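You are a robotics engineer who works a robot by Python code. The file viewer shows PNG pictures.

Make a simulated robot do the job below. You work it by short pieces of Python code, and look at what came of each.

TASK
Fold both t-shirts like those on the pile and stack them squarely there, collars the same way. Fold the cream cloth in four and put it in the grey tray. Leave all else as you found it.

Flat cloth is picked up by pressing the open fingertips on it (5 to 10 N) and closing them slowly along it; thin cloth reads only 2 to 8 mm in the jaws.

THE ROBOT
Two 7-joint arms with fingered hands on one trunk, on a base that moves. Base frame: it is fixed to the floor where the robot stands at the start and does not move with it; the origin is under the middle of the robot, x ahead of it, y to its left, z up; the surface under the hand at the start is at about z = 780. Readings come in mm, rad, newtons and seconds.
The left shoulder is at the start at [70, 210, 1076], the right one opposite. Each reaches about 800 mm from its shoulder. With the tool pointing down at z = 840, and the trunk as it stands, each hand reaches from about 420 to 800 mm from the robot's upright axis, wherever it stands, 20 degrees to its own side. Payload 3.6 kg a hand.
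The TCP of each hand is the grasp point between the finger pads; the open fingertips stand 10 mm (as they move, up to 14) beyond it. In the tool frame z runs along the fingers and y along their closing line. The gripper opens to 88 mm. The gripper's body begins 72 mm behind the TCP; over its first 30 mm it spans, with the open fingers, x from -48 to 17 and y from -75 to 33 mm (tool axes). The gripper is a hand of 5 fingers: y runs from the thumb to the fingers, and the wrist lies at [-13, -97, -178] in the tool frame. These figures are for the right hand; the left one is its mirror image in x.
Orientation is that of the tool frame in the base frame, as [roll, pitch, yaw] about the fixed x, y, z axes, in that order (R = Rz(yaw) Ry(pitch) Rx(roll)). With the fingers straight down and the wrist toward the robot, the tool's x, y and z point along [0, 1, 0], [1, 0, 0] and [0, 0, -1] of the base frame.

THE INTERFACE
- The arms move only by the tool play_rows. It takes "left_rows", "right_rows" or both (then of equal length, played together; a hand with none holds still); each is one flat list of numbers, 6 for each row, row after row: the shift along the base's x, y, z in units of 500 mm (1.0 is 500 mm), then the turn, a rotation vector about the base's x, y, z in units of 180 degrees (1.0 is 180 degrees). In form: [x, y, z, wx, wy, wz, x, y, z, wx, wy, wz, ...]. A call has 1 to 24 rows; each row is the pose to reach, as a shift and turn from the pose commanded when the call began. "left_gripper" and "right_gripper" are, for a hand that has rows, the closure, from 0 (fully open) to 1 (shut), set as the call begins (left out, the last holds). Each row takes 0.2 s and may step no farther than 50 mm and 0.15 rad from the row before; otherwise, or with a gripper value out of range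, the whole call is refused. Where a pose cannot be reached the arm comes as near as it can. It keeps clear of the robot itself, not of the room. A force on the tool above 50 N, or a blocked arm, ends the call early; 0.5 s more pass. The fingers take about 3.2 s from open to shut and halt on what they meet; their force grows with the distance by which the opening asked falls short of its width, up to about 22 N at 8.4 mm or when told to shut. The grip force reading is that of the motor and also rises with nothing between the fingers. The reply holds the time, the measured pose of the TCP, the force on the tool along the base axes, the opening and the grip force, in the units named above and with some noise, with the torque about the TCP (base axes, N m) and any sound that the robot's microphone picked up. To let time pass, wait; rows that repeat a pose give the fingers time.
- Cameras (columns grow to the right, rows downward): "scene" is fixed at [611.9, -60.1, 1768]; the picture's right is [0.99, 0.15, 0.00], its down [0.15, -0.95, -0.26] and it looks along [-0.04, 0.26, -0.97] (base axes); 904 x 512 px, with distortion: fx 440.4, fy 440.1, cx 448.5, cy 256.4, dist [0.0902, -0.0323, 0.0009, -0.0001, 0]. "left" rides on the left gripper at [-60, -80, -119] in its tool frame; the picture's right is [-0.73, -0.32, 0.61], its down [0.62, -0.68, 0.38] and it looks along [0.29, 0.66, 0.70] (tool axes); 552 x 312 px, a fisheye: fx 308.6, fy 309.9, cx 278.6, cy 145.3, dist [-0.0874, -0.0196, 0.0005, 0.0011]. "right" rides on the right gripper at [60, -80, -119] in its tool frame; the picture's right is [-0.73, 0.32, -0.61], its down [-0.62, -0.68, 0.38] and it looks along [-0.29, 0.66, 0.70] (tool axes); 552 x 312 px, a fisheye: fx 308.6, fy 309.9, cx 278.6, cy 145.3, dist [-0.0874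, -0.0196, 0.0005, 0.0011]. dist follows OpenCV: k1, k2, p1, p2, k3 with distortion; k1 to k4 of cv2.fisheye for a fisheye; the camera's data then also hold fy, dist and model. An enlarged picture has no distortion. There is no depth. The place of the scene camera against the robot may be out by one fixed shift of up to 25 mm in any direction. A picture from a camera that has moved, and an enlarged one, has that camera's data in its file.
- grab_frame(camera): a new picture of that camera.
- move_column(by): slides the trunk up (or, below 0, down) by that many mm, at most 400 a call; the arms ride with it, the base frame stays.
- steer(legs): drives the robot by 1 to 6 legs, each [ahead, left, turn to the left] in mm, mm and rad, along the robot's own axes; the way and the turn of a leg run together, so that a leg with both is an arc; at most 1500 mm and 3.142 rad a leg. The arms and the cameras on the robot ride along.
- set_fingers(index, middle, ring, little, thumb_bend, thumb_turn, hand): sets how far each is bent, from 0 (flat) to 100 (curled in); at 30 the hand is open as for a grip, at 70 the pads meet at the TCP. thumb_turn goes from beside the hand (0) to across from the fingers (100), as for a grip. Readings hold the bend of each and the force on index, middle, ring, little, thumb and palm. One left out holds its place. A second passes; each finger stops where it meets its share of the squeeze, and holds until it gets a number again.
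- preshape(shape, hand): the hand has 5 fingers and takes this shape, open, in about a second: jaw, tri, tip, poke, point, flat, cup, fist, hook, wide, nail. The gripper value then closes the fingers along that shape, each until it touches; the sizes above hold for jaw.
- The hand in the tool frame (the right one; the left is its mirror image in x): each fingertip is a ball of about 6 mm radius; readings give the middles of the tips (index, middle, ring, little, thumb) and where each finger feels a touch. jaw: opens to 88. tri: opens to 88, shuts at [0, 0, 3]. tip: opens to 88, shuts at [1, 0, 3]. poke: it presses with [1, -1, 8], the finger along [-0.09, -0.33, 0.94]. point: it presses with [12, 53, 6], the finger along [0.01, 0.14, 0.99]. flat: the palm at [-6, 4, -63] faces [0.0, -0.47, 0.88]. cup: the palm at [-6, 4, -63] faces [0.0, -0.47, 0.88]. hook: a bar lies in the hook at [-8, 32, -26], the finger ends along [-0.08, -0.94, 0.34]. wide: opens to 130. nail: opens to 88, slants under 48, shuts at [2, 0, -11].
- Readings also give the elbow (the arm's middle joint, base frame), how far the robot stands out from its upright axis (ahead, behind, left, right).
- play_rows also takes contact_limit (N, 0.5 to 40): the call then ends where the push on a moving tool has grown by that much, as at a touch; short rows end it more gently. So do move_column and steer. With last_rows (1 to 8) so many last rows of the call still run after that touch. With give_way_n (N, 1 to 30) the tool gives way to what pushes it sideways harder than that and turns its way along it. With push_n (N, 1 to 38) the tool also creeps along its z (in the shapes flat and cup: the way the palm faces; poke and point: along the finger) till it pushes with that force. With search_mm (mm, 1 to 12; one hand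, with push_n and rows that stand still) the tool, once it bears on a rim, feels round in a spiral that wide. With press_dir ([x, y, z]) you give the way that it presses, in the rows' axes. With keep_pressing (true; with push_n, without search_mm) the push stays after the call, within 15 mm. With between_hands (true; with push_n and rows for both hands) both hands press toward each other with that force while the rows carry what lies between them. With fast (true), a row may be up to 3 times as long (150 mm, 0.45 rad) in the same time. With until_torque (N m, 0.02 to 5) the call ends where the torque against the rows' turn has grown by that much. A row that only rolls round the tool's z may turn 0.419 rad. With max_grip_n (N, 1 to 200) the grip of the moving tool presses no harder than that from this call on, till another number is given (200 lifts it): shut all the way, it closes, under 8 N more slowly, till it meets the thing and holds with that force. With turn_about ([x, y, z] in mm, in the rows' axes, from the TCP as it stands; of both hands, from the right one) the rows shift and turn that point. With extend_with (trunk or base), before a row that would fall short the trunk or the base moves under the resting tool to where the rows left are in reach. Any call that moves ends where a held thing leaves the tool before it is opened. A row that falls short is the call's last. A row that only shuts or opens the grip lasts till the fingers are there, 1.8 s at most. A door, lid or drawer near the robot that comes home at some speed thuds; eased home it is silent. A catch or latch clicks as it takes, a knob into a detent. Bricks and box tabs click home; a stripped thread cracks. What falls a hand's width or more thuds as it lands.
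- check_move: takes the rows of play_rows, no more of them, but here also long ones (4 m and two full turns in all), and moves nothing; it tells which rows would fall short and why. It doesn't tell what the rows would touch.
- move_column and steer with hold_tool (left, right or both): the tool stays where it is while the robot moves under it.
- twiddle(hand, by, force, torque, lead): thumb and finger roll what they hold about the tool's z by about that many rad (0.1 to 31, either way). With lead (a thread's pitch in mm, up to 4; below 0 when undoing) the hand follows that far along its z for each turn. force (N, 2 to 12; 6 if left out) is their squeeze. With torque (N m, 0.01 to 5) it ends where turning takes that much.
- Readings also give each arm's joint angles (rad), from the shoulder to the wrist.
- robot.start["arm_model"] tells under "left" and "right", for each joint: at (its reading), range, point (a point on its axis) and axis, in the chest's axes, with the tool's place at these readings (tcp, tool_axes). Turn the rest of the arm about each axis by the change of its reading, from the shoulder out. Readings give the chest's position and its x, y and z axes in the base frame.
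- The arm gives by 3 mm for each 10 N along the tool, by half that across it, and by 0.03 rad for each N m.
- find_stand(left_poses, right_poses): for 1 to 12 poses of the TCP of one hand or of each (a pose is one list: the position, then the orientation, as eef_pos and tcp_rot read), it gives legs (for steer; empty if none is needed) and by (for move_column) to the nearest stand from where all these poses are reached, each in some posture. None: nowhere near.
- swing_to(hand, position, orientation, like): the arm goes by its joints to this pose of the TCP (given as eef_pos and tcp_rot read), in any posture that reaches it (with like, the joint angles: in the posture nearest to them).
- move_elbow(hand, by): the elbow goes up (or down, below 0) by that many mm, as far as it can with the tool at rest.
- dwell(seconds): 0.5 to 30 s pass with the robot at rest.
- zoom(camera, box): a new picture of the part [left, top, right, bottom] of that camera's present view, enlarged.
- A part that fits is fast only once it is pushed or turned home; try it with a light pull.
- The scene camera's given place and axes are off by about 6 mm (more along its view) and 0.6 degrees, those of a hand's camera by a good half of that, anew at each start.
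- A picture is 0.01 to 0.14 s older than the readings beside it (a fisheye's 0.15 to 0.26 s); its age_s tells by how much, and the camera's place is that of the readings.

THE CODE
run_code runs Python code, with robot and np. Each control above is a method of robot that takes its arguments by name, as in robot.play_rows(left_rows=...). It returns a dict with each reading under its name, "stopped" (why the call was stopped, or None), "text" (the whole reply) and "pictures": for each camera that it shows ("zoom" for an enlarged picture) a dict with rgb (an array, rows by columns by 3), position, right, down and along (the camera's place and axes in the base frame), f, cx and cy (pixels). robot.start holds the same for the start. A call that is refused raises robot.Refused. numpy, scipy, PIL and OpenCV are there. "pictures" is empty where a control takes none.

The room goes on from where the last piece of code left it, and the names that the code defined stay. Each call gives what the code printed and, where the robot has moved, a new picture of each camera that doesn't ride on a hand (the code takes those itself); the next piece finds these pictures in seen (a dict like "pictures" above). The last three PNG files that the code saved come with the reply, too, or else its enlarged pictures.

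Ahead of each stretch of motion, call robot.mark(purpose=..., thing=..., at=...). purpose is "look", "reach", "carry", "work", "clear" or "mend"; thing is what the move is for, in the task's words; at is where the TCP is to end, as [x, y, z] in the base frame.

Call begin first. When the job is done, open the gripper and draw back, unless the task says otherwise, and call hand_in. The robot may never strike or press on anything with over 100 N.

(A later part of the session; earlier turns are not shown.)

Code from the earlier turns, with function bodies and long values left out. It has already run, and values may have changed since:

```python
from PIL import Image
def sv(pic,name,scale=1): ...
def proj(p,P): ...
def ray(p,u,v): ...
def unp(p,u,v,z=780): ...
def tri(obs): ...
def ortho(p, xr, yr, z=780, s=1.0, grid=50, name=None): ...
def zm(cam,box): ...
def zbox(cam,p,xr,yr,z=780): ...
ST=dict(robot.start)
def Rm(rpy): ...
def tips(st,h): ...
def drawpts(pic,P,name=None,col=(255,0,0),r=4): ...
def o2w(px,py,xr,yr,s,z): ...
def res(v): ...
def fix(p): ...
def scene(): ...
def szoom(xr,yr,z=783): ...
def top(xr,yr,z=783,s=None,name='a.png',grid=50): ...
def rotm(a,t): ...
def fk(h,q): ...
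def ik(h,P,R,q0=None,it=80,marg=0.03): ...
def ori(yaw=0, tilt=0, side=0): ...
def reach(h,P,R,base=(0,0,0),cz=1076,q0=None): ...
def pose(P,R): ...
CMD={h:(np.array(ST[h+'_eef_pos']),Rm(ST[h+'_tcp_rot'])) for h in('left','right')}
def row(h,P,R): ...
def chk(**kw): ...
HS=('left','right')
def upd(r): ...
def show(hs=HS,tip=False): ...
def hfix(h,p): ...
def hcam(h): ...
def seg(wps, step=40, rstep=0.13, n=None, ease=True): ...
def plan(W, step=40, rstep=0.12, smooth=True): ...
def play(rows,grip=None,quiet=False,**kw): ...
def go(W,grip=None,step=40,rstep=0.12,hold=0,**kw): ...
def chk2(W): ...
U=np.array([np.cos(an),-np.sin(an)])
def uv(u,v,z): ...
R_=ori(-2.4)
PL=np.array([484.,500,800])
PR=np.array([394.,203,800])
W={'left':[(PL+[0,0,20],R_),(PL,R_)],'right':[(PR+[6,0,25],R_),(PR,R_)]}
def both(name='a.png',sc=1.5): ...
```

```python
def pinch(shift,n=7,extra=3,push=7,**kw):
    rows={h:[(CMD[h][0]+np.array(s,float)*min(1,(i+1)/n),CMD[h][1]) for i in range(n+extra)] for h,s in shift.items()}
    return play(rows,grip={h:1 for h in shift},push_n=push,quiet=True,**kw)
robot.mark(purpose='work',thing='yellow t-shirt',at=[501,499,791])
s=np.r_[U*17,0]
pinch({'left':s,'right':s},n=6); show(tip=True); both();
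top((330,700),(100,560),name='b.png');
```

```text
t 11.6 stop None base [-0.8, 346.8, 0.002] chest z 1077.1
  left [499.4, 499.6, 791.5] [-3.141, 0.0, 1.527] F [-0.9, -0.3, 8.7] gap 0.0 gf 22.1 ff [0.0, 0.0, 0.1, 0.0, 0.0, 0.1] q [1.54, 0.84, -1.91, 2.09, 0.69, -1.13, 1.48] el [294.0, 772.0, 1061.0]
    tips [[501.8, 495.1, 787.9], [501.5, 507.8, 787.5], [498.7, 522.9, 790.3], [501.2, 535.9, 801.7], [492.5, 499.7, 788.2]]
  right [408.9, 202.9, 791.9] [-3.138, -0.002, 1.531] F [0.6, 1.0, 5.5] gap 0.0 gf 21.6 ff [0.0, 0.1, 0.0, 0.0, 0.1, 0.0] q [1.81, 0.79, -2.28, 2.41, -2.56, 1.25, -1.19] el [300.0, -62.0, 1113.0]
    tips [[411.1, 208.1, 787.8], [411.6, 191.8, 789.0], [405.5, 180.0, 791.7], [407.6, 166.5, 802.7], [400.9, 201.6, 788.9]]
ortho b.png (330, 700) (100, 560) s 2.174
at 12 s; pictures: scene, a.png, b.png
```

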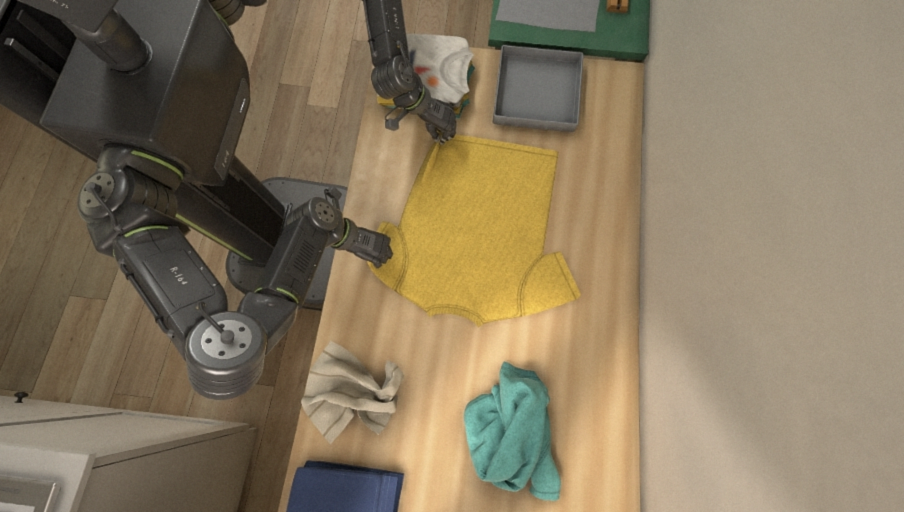

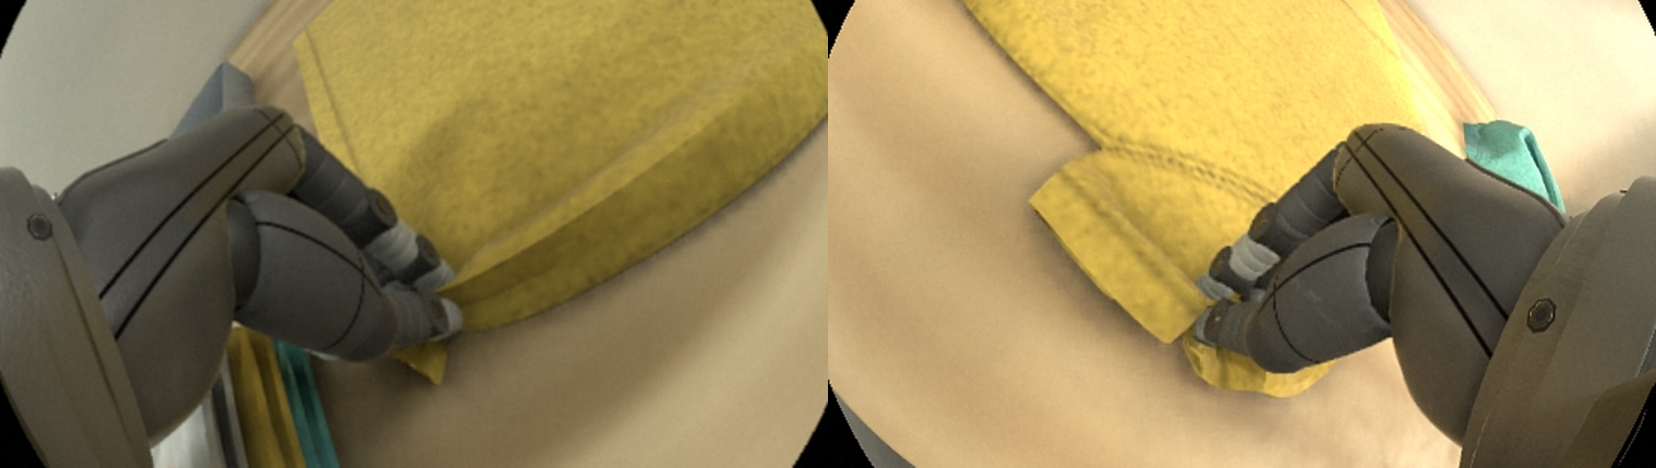

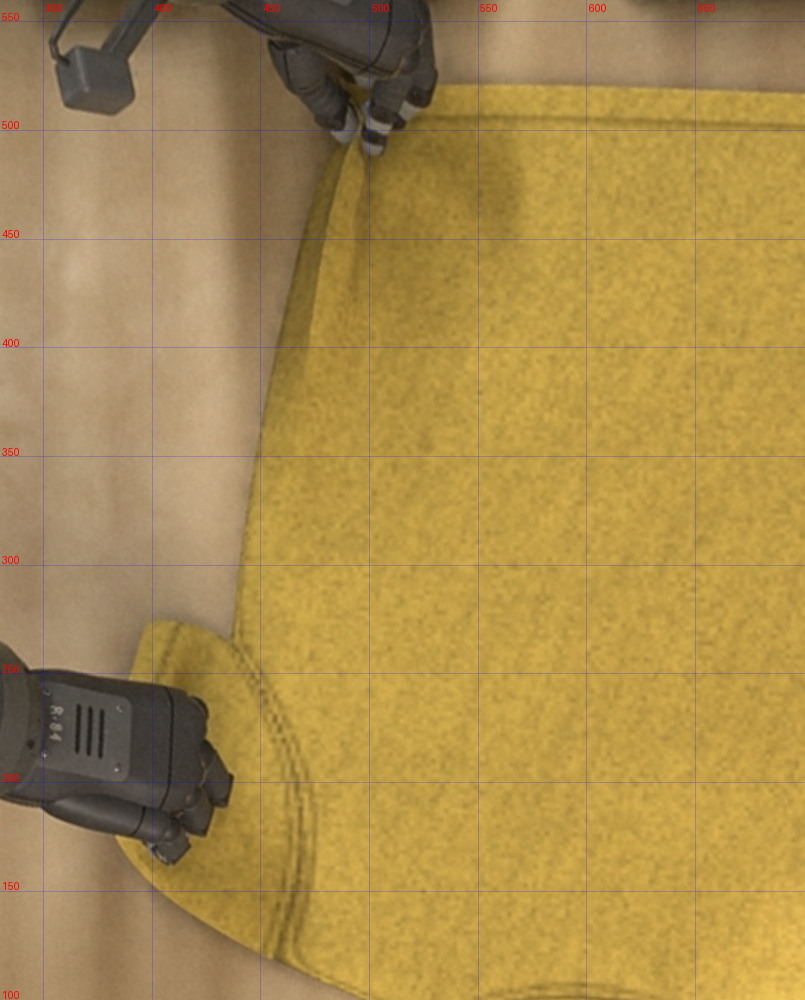

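```python
O=np.array([595.5,70])
def arc(P0,P1,H,ts):
    P0=np.array(P0,float);P1=np.array(P1,float)
    return [P0+(P1-P0)*(1-np.cos(np.pi*t))/2+np.array([0,0,H*np.sin(np.pi*t)]) for t in ts]
AL=(CMD['left'][0].copy(),uv(-52,425,800),30); AR=(CMD['right'][0].copy(),uv(12,125,803),88)
robot.mark(purpose='work',thing='yellow t-shirt',at=list(AR[1]))
ts=np.linspace(0,1,19)[1:]
rows={'left':[(p,R_) for p in arc(*AL,ts)],'right':[(p,R_) for p in arc(*AR,ts)]}
chk2(rows)
play({h:v[:10] for h,v in rows.items()},quiet=True); show(); both(); top((330,900),(40,560),name='b.png');
```

```text
every row is in reach
t 14.6 stop None base [-0.7, 346.7, 0.002] chest z 1076.9
  left [536.9, 497.5, 823.1] [3.136, -0.002, 1.534] F [-0.9, -0.4, 0.4] gap 0.0 gf 22.0 ff [0.0, 0.0, 0.1, 0.0, 0.0, 0.0] q [1.6, 0.81, -1.85, 1.98, 0.82, -1.12, 1.38] el [303.0, 763.0, 1075.0]
  right [529.3, 197.5, 883.3] [3.136, 0.003, 1.526] F [-0.4, -0.3, 0.3] gap 0.0 gf 21.8 ff [0.0, 0.0, 0.0, 0.0, 0.0, 0.0] q [2.01, 0.75, -2.15, 2.05, -2.11, 1.06, -1.61] el [296.0, -50.0, 1165.0]
ortho b.png (330, 900) (40, 560) s 1.923
at 15 s; pictures: scene, a.png, b.png
```

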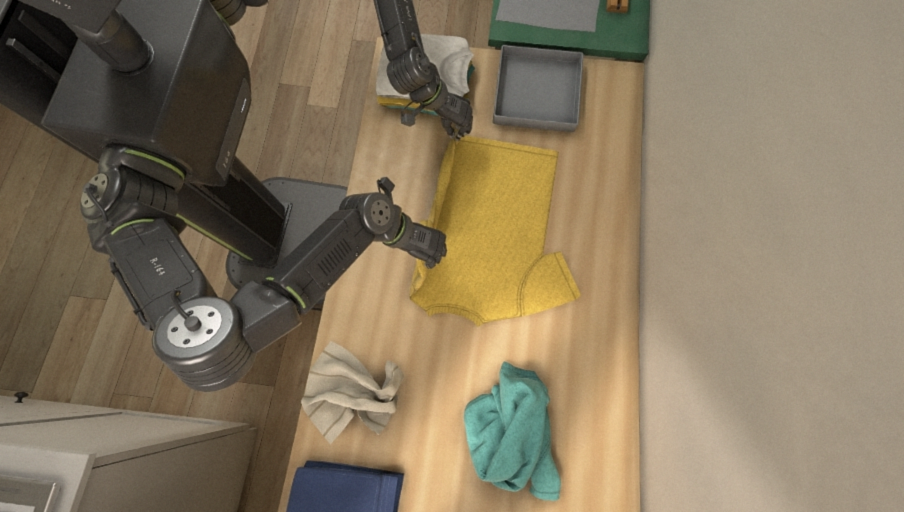

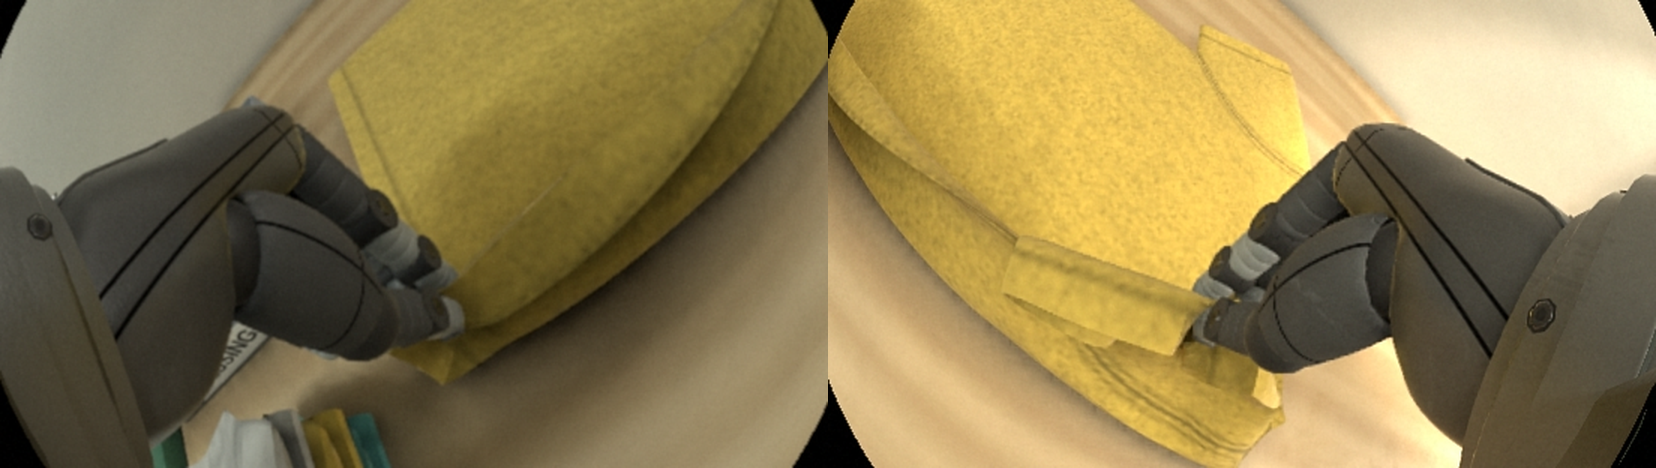

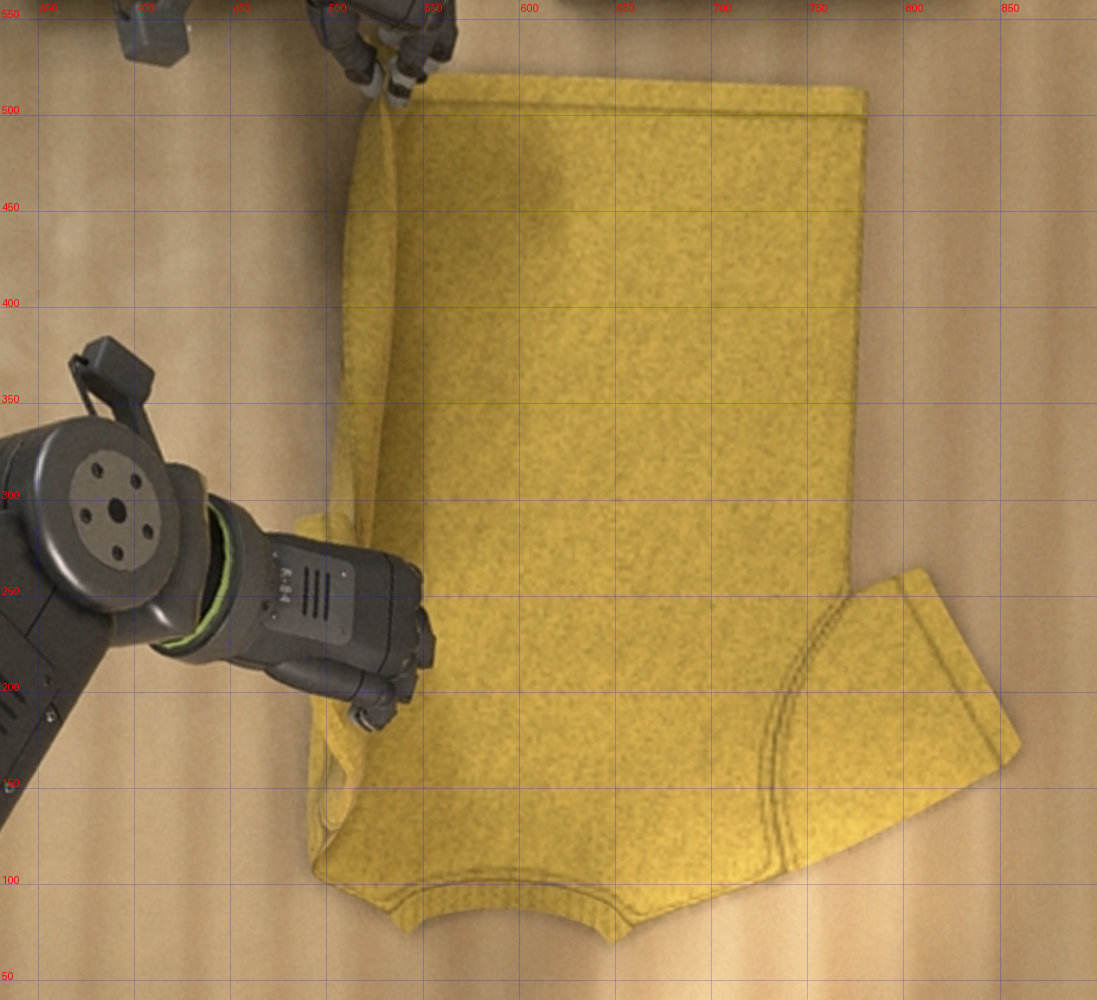

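```python
play({h:v[10:] for h,v in rows.items()},quiet=True); show(); both(); top((330,900),(40,560),name='b.png');
```

```text
t 17.5 stop None base [-0.7, 346.8, 0.002] chest z 1073.8
  left [561.2, 496.8, 800.7] [-3.135, 0.0, 1.524] F [0.5, -0.8, 2.6] gap 0.0 gf 22.1 ff [0.1, 0.1, 0.0, 0.0, 0.0, 0.1] q [1.58, 0.75, -1.88, 1.85, 0.84, -1.03, 1.34] el [313.0, 750.0, 1067.0]
  right [613.1, 194.8, 802.6] [-3.138, 0.005, 1.525] F [0.1, -0.6, 1.4] gap 0.0 gf 22.4 ff [0.0, 0.0, 0.0, 0.0, 0.0, 0.0] q [1.78, 0.58, -2.17, 1.62, -2.13, 0.85, -1.72] el [338.0, -6.0, 1115.0]
ortho b.png (330, 900) (40, 560) s 1.923
at 18 s; pictures: scene, a.png, b.png
```

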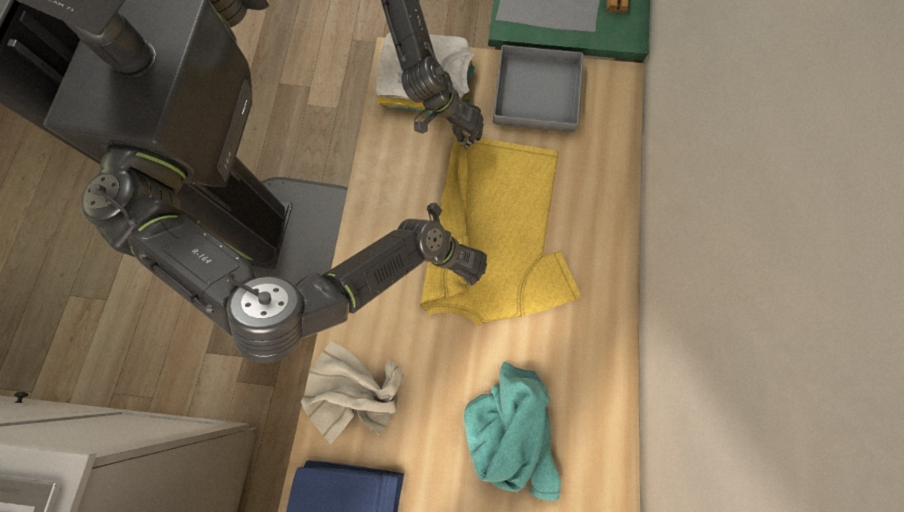

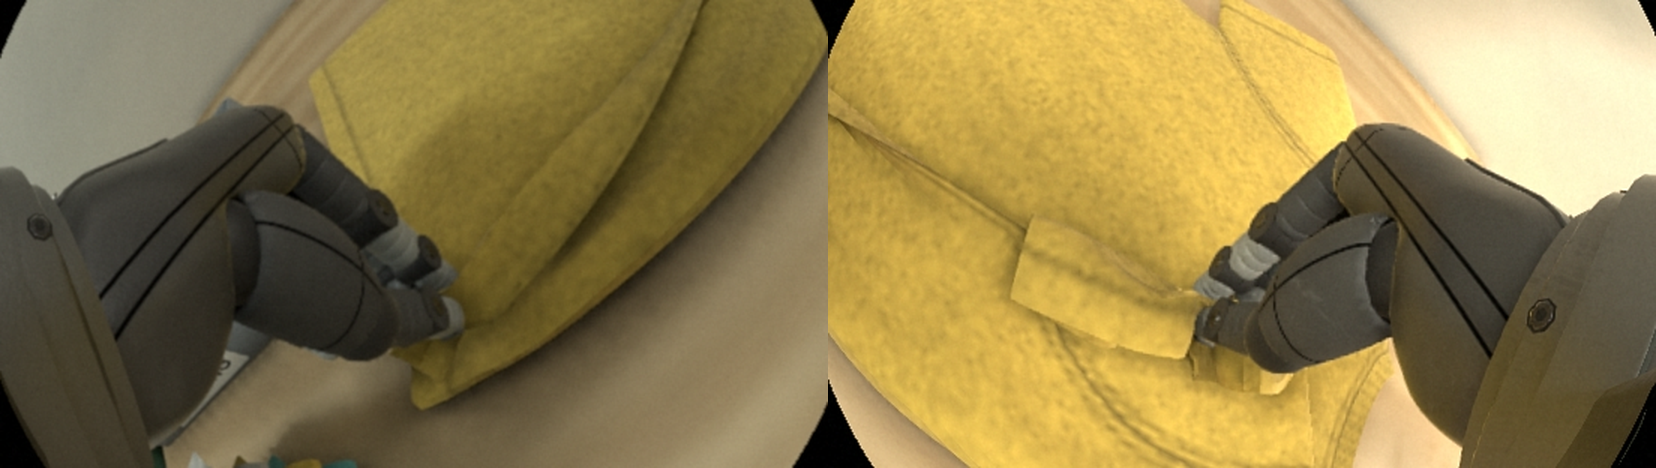

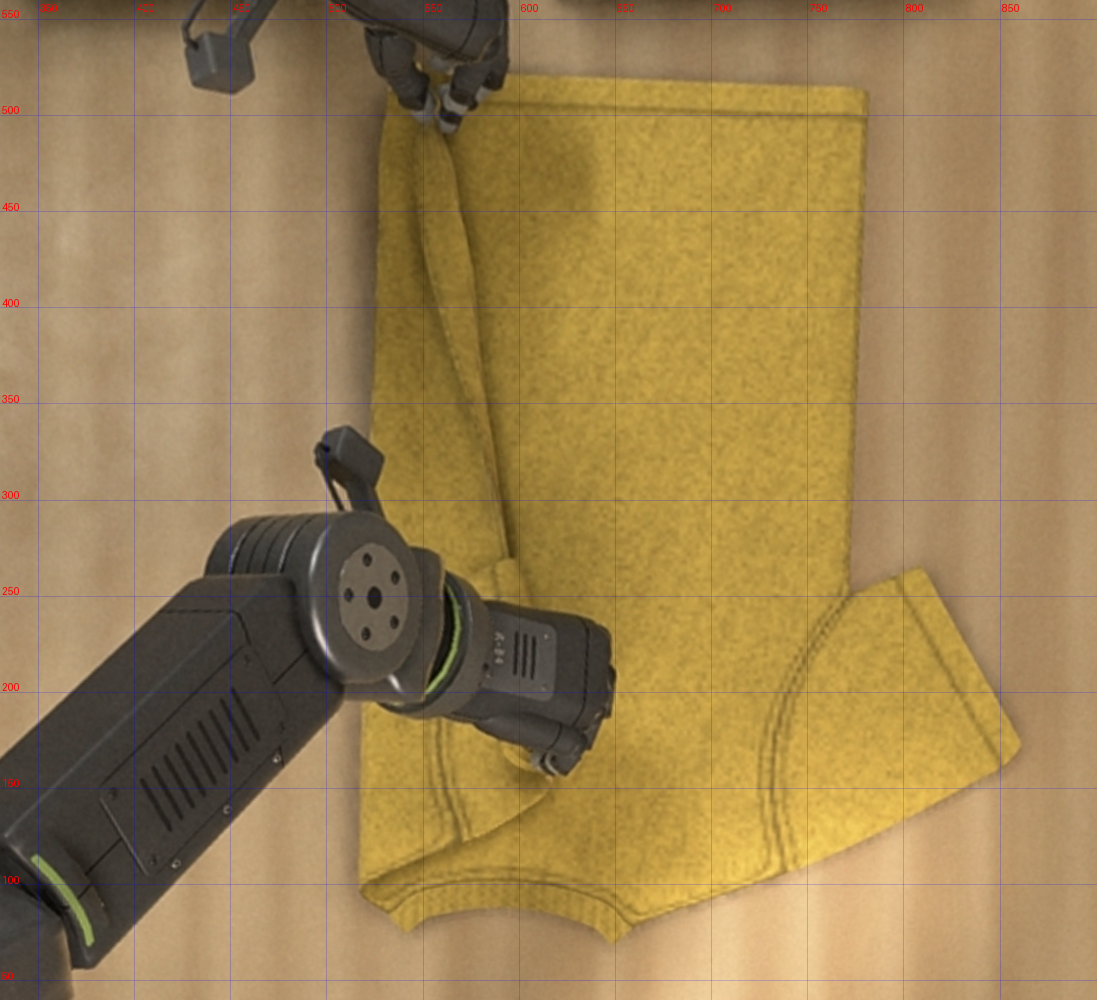

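```python
robot.mark(purpose='work',thing='yellow t-shirt',at=list(uv(-11,125,801)))
go({'left':[(uv(-66,426,812),R_),(uv(-73,426,800),R_)],'right':[(uv(-4,125,825),R_),(uv(-11,125,801),R_)]},step=10,quiet=True); show(); both(); top((330,900),(40,560),name='b.png');
```

```text
t 19.2 stop None base [-0.7, 346.7, 0.002] chest z 1073.8
  left [540.6, 498.8, 799.5] [3.142, -0.002, 1.532] F [0.1, -0.3, 0.8] gap 0.0 gf 21.9 ff [0.0, 0.0, 0.0, 0.1, 0.0, 0.0] q [1.57, 0.79, -1.88, 1.94, 0.78, -1.08, 1.4] el [306.0, 759.0, 1065.0]
  right [590.0, 195.3, 802.1] [3.14, -0.002, 1.532] F [0.6, -1.5, 2.1] gap 0.0 gf 21.9 ff [0.0, 0.1, 0.0, 0.1, 0.0, 0.1] q [1.79, 0.63, -2.17, 1.73, -2.21, 0.88, -1.65] el [330.0, -20.0, 1115.0]
ortho b.png (330, 900) (40, 560) s 1.923
at 22 s; pictures: scene, a.png, b.png
```

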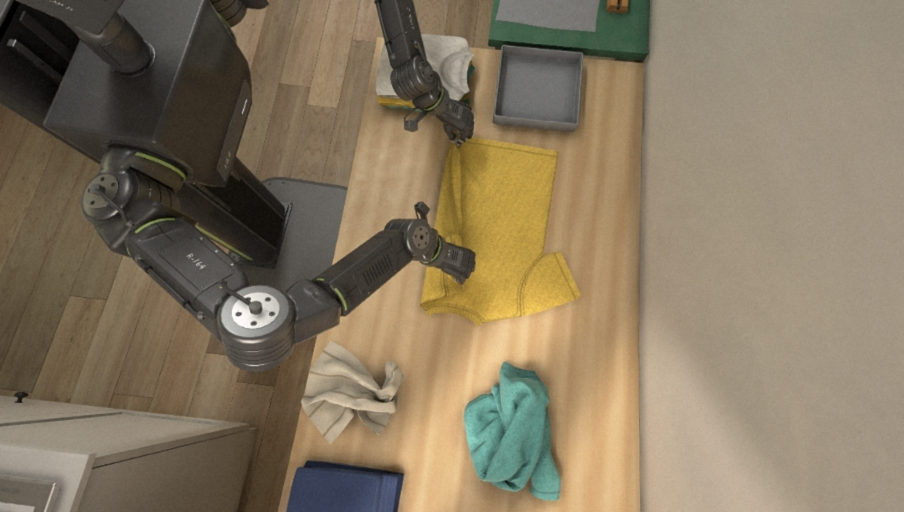

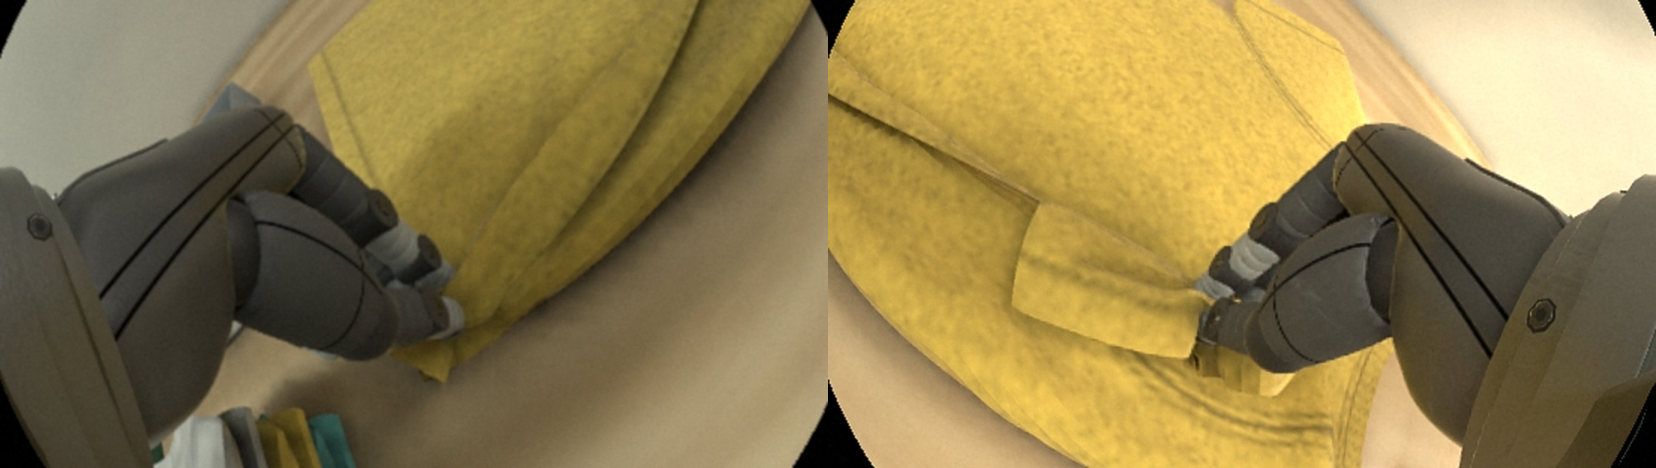

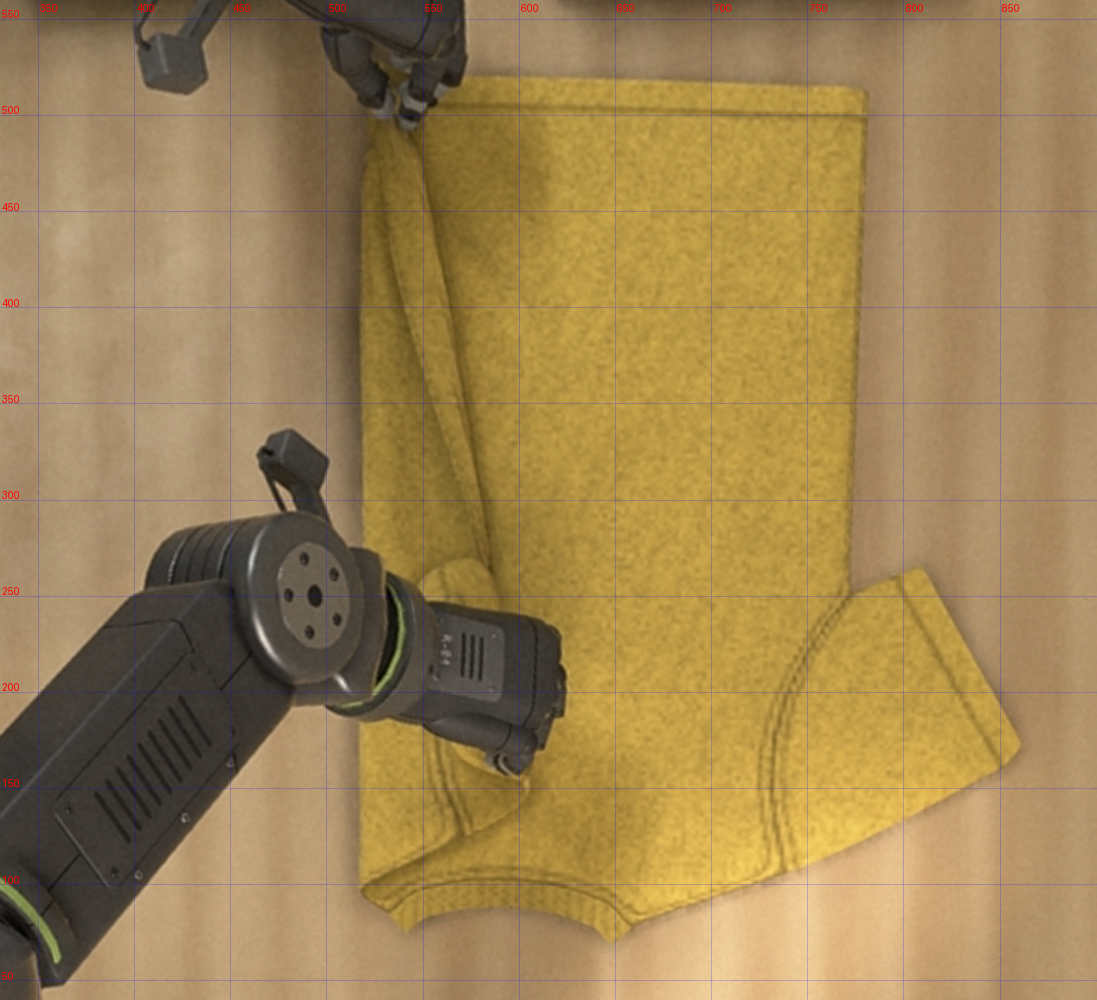

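```python
robot.mark(purpose='mend',thing='yellow t-shirt',at=list(uv(-9,125,801)))
go({'left':[(uv(-76,426,808),R_),(uv(-82,426,812),R_),(uv(-72,426,808),R_),(uv(-66,426,799),R_)],
    'right':[(uv(-50,125,865),R_),(uv(-112,125,880),R_),(uv(-48,125,858),R_),(uv(-9,125,801),R_)]},step=18,quiet=True); show(); top((330,900),(40,560),name='b.png');
```

```text
t 26.5 stop None base [-0.7, 346.8, 0.002] chest z 1076.6
  left [547.1, 498.4, 798.7] [3.142, -0.002, 1.532] F [-0.5, -1.1, 1.1] gap 0.0 gf 22.1 ff [0.0, 0.1, 0.0, 0.0, 0.1, 0.1] q [1.55, 0.78, -1.87, 1.91, 0.78, -1.07, 1.38] el [308.0, 757.0, 1064.0]
  right [591.2, 195.6, 800.3] [-3.14, -0.002, 1.534] F [0.1, -0.3, 1.9] gap 0.0 gf 21.9 ff [0.0, 0.1, 0.0, 0.0, 0.0, 0.0] q [1.78, 0.62, -2.17, 1.72, -2.21, 0.88, -1.65] el [331.0, -19.0, 1115.0]
ortho b.png (330, 900) (40, 560) s 1.923
at 27 s; pictures: scene, b.png
```

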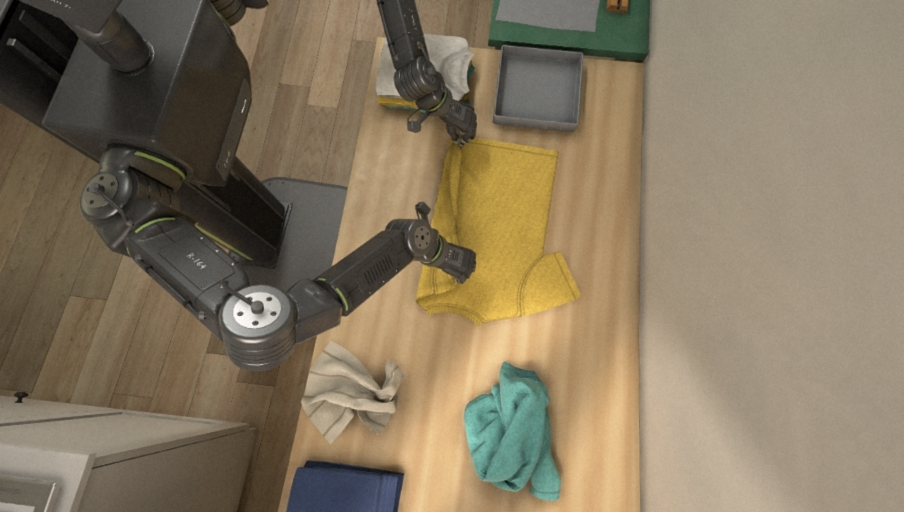

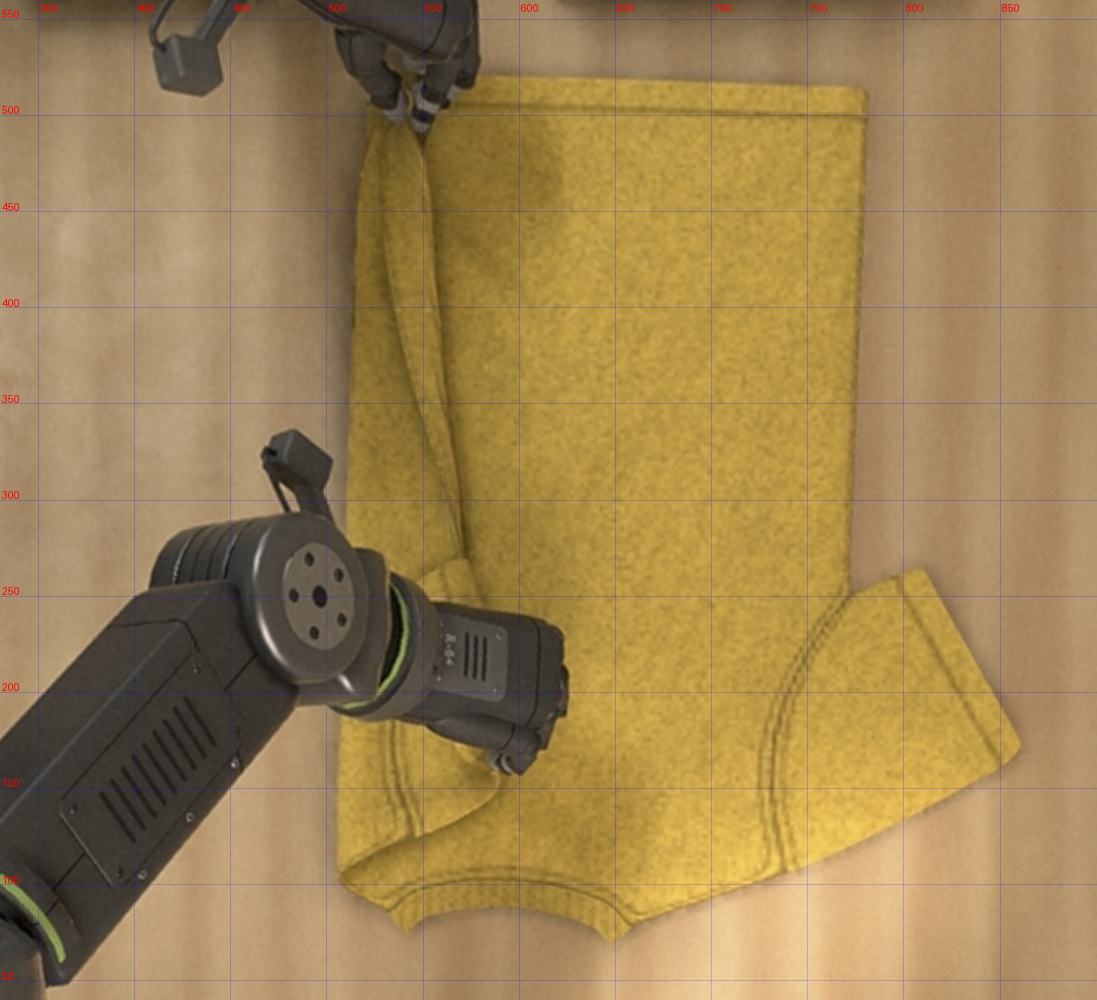

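```python
robot.mark(purpose='clear',thing='yellow t-shirt',at=list(uv(50,125,830)))
rows={}
for h in HS:
    p=CMD[h][0]; rows[h]=[(p+np.r_[U*a,b],R_) for a,b in[(1,0),(4,0),(8,1),(13,3),(20,6),(29,9),(40,12),(52,16),(62,26)]]
play(rows,grip={'left':0.6,'right':0.6},quiet=True); show(); both(); top((330,900),(40,560),name='b.png');
```

```text
t 28.9 stop None base [-0.7, 346.8, 0.002] chest z 1075.9
  left [608.8, 496.0, 824.4] [-3.142, 0.007, 1.524] F [0.2, -0.3, -0.3] gap 35.4 gf 0.0 ff [0.0, 0.1, 0.0, 0.0, 0.0, 0.1] q [1.61, 0.68, -1.85, 1.66, 0.96, -0.98, 1.19] el [327.0, 731.0, 1077.0]
  right [653.4, 192.5, 826.2] [-3.14, -0.002, 1.525] F [0.1, -0.2, 0.1] gap 34.6 gf 0.0 ff [0.0, 0.1, 0.1, 0.0, 0.0, 0.0] q [1.79, 0.51, -2.15, 1.43, -1.97, 0.8, -1.9] el [346.0, 11.0, 1120.0]
ortho b.png (330, 900) (40, 560) s 1.923
at 29 s; pictures: scene, a.png, b.png
```

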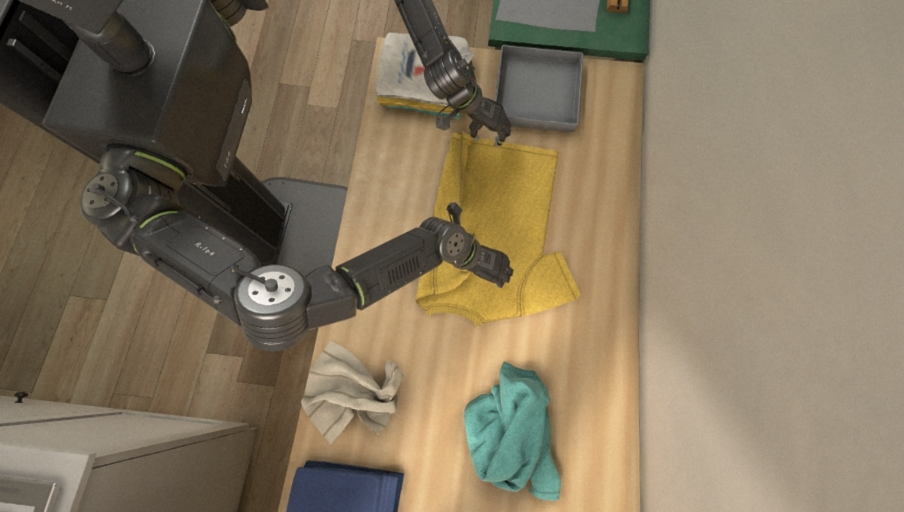

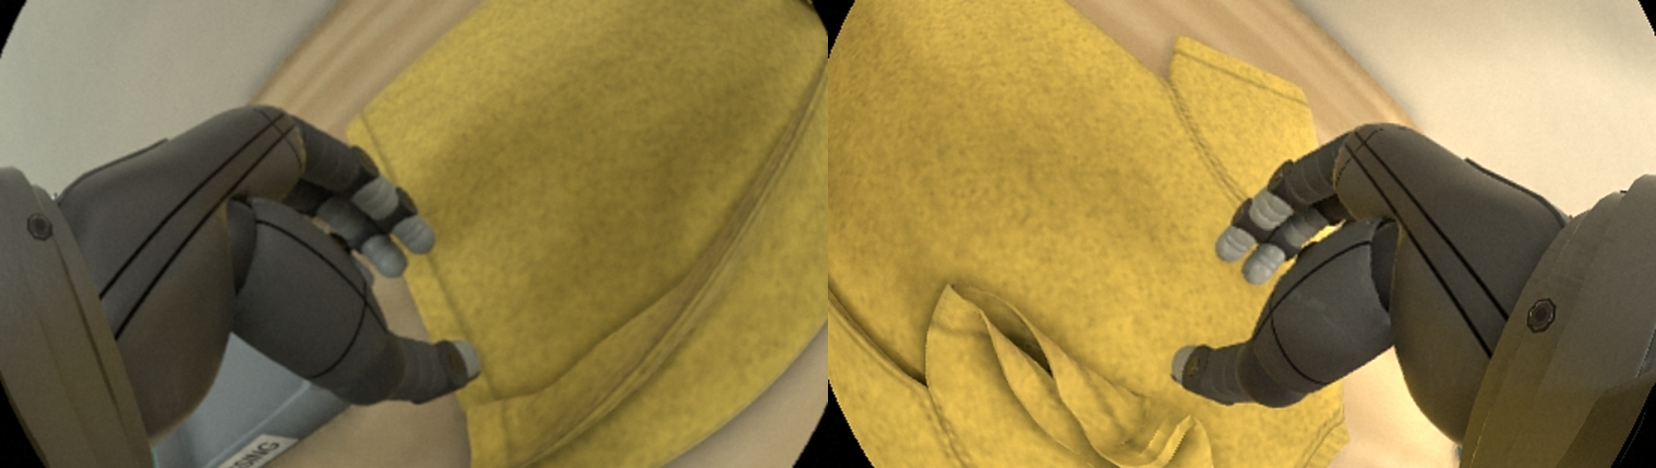

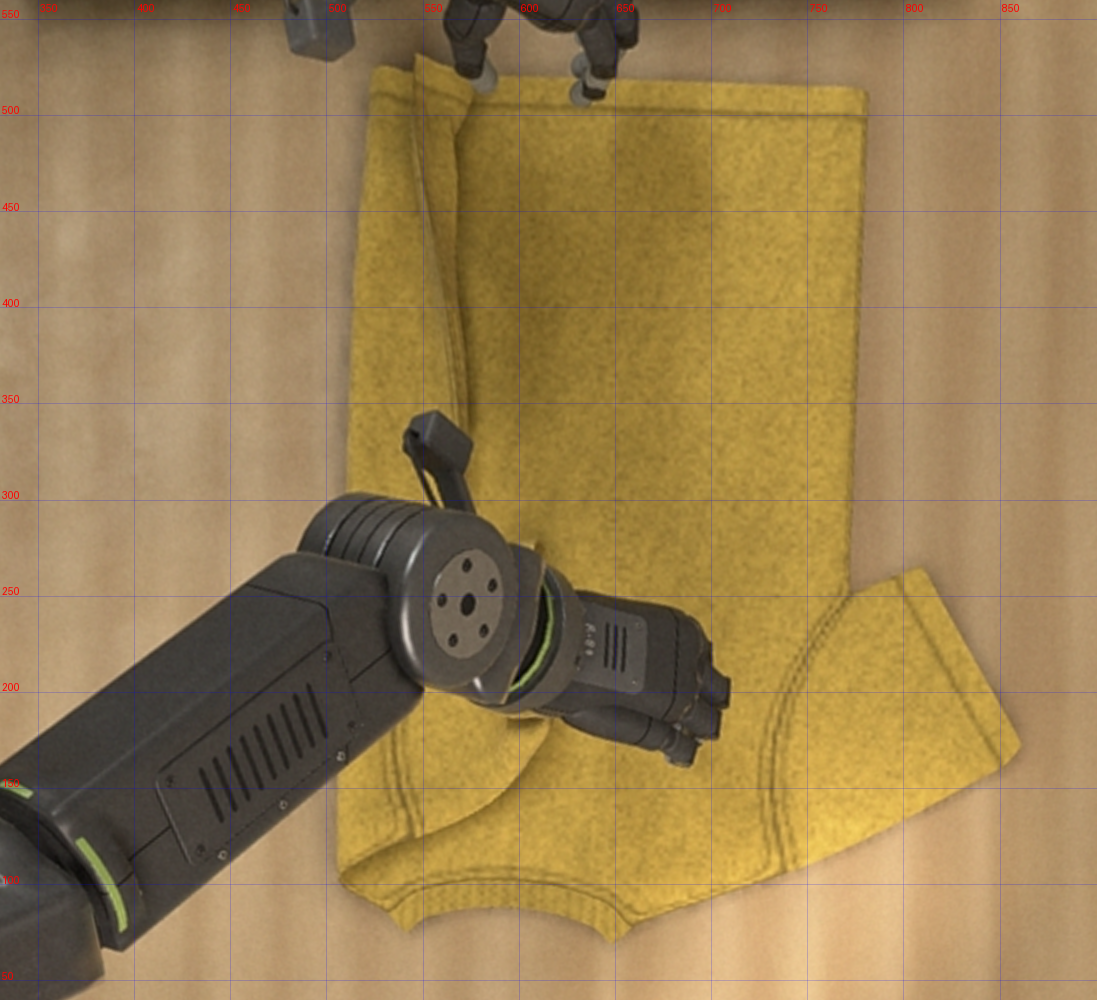

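```python
sv(zm('left',[280,100,552,312]),'a.png',1.5); sv(zm('right',[0,130,290,312]),'b.png',1.5); top((490,680),(320,560),name='c.png',grid=20);
```

```text
ortho c.png (490, 680) (320, 560) s 4.167
at 29 s; pictures: a.png, b.png, c.png
```

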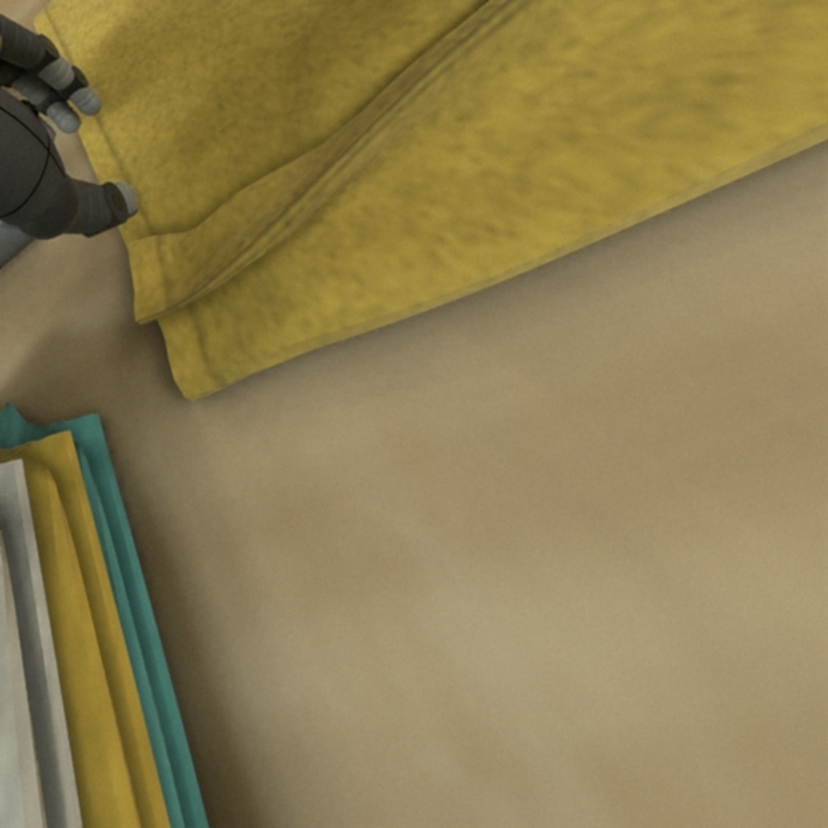

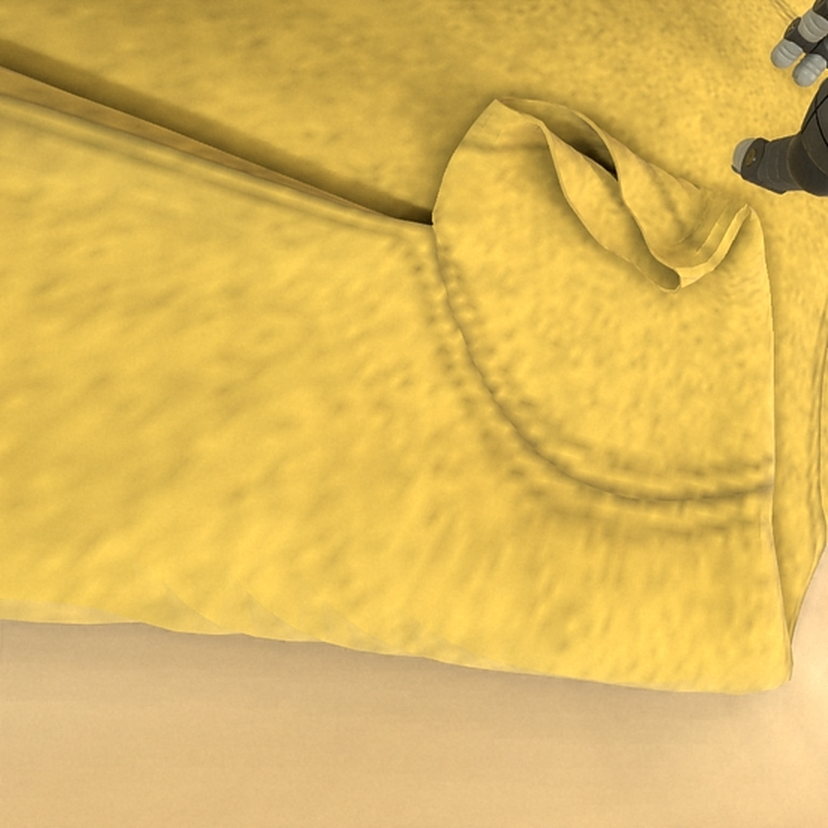

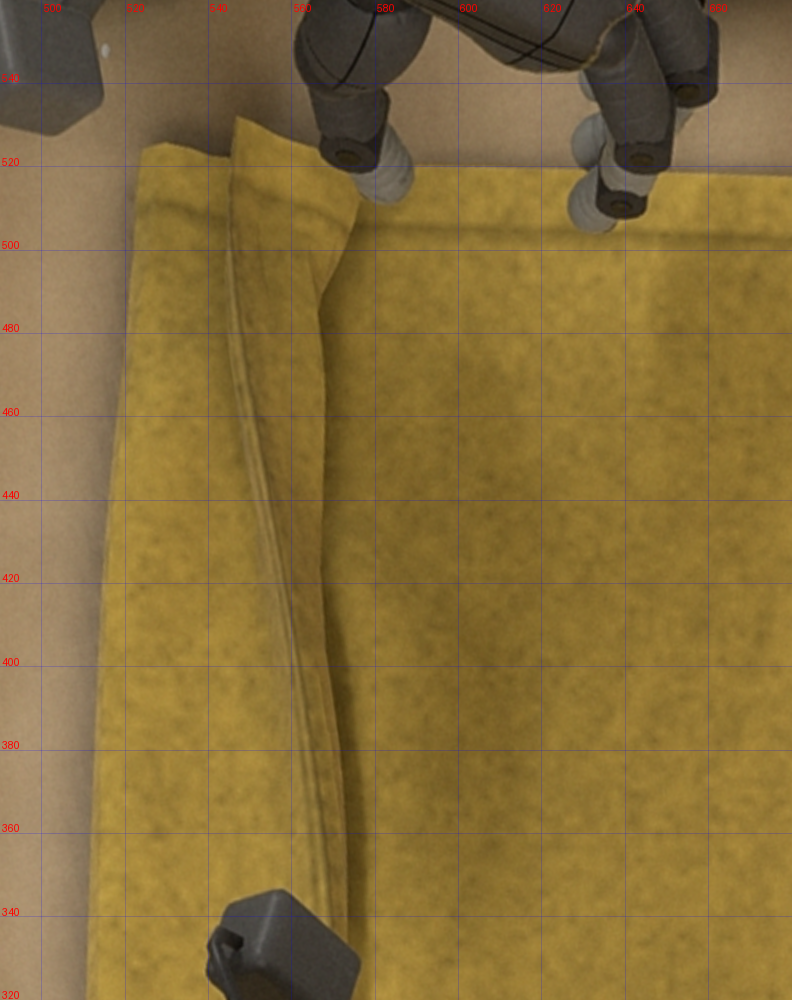

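```python
z=hfix('right',zm('right',[0,130,290,312])); ortho(z,(490,680),(80,320),z=790,s=4,grid=20,name='a.png');
```

```text
at 29 s; pictures: a.png
```

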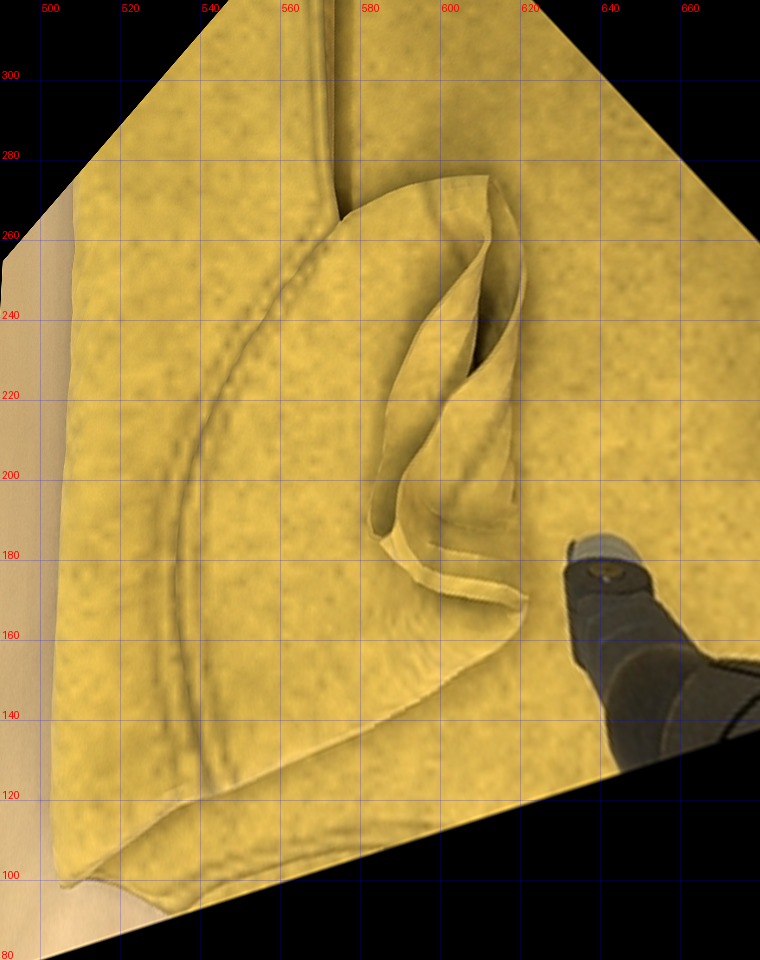

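```python
robot.mark(purpose='work',thing='yellow t-shirt',at=[690,180,800])
def T(x,y,z): return (np.array([x+28.,y-1,z]),R_)
go({'left':[T(548,420,822),T(543,405,799),T(572,432,796),T(586,470,796),T(596,503,797),T(625,500,822)],
    'right':[T(580,232,825),T(574,238,799),T(610,226,796),T(638,202,796),T(662,182,797),T(690,180,825)]},grip={'left':0.5,'right':0.5},step=16,quiet=True)
show(); both(); top((330,900),(40,560),name='b.png');
```

```text
t 32.9 stop None base [-0.7, 346.7, 0.002] chest z 1076.4
  left [654.0, 498.8, 822.7] [3.138, -0.002, 1.532] F [0.2, -0.1, 0.1] gap 42.6 gf 0.1 ff [0.0, 0.0, 0.0, 0.0, 0.0, 0.1] q [1.58, 0.58, -1.82, 1.42, 1.04, -0.92, 1.06] el [342.0, 705.0, 1072.0]
  right [718.1, 178.8, 824.1] [3.138, 0.003, 1.525] F [-1.0, -0.3, -0.2] gap 42.2 gf 0.0 ff [0.0, 0.1, 0.1, 0.0, 0.1, 0.1] q [1.67, 0.38, -2.09, 1.01, -1.74, 0.74, -2.25] el [364.0, 51.0, 1093.0]
ortho b.png (330, 900) (40, 560) s 1.923
at 33 s; pictures: scene, a.png, b.png
```

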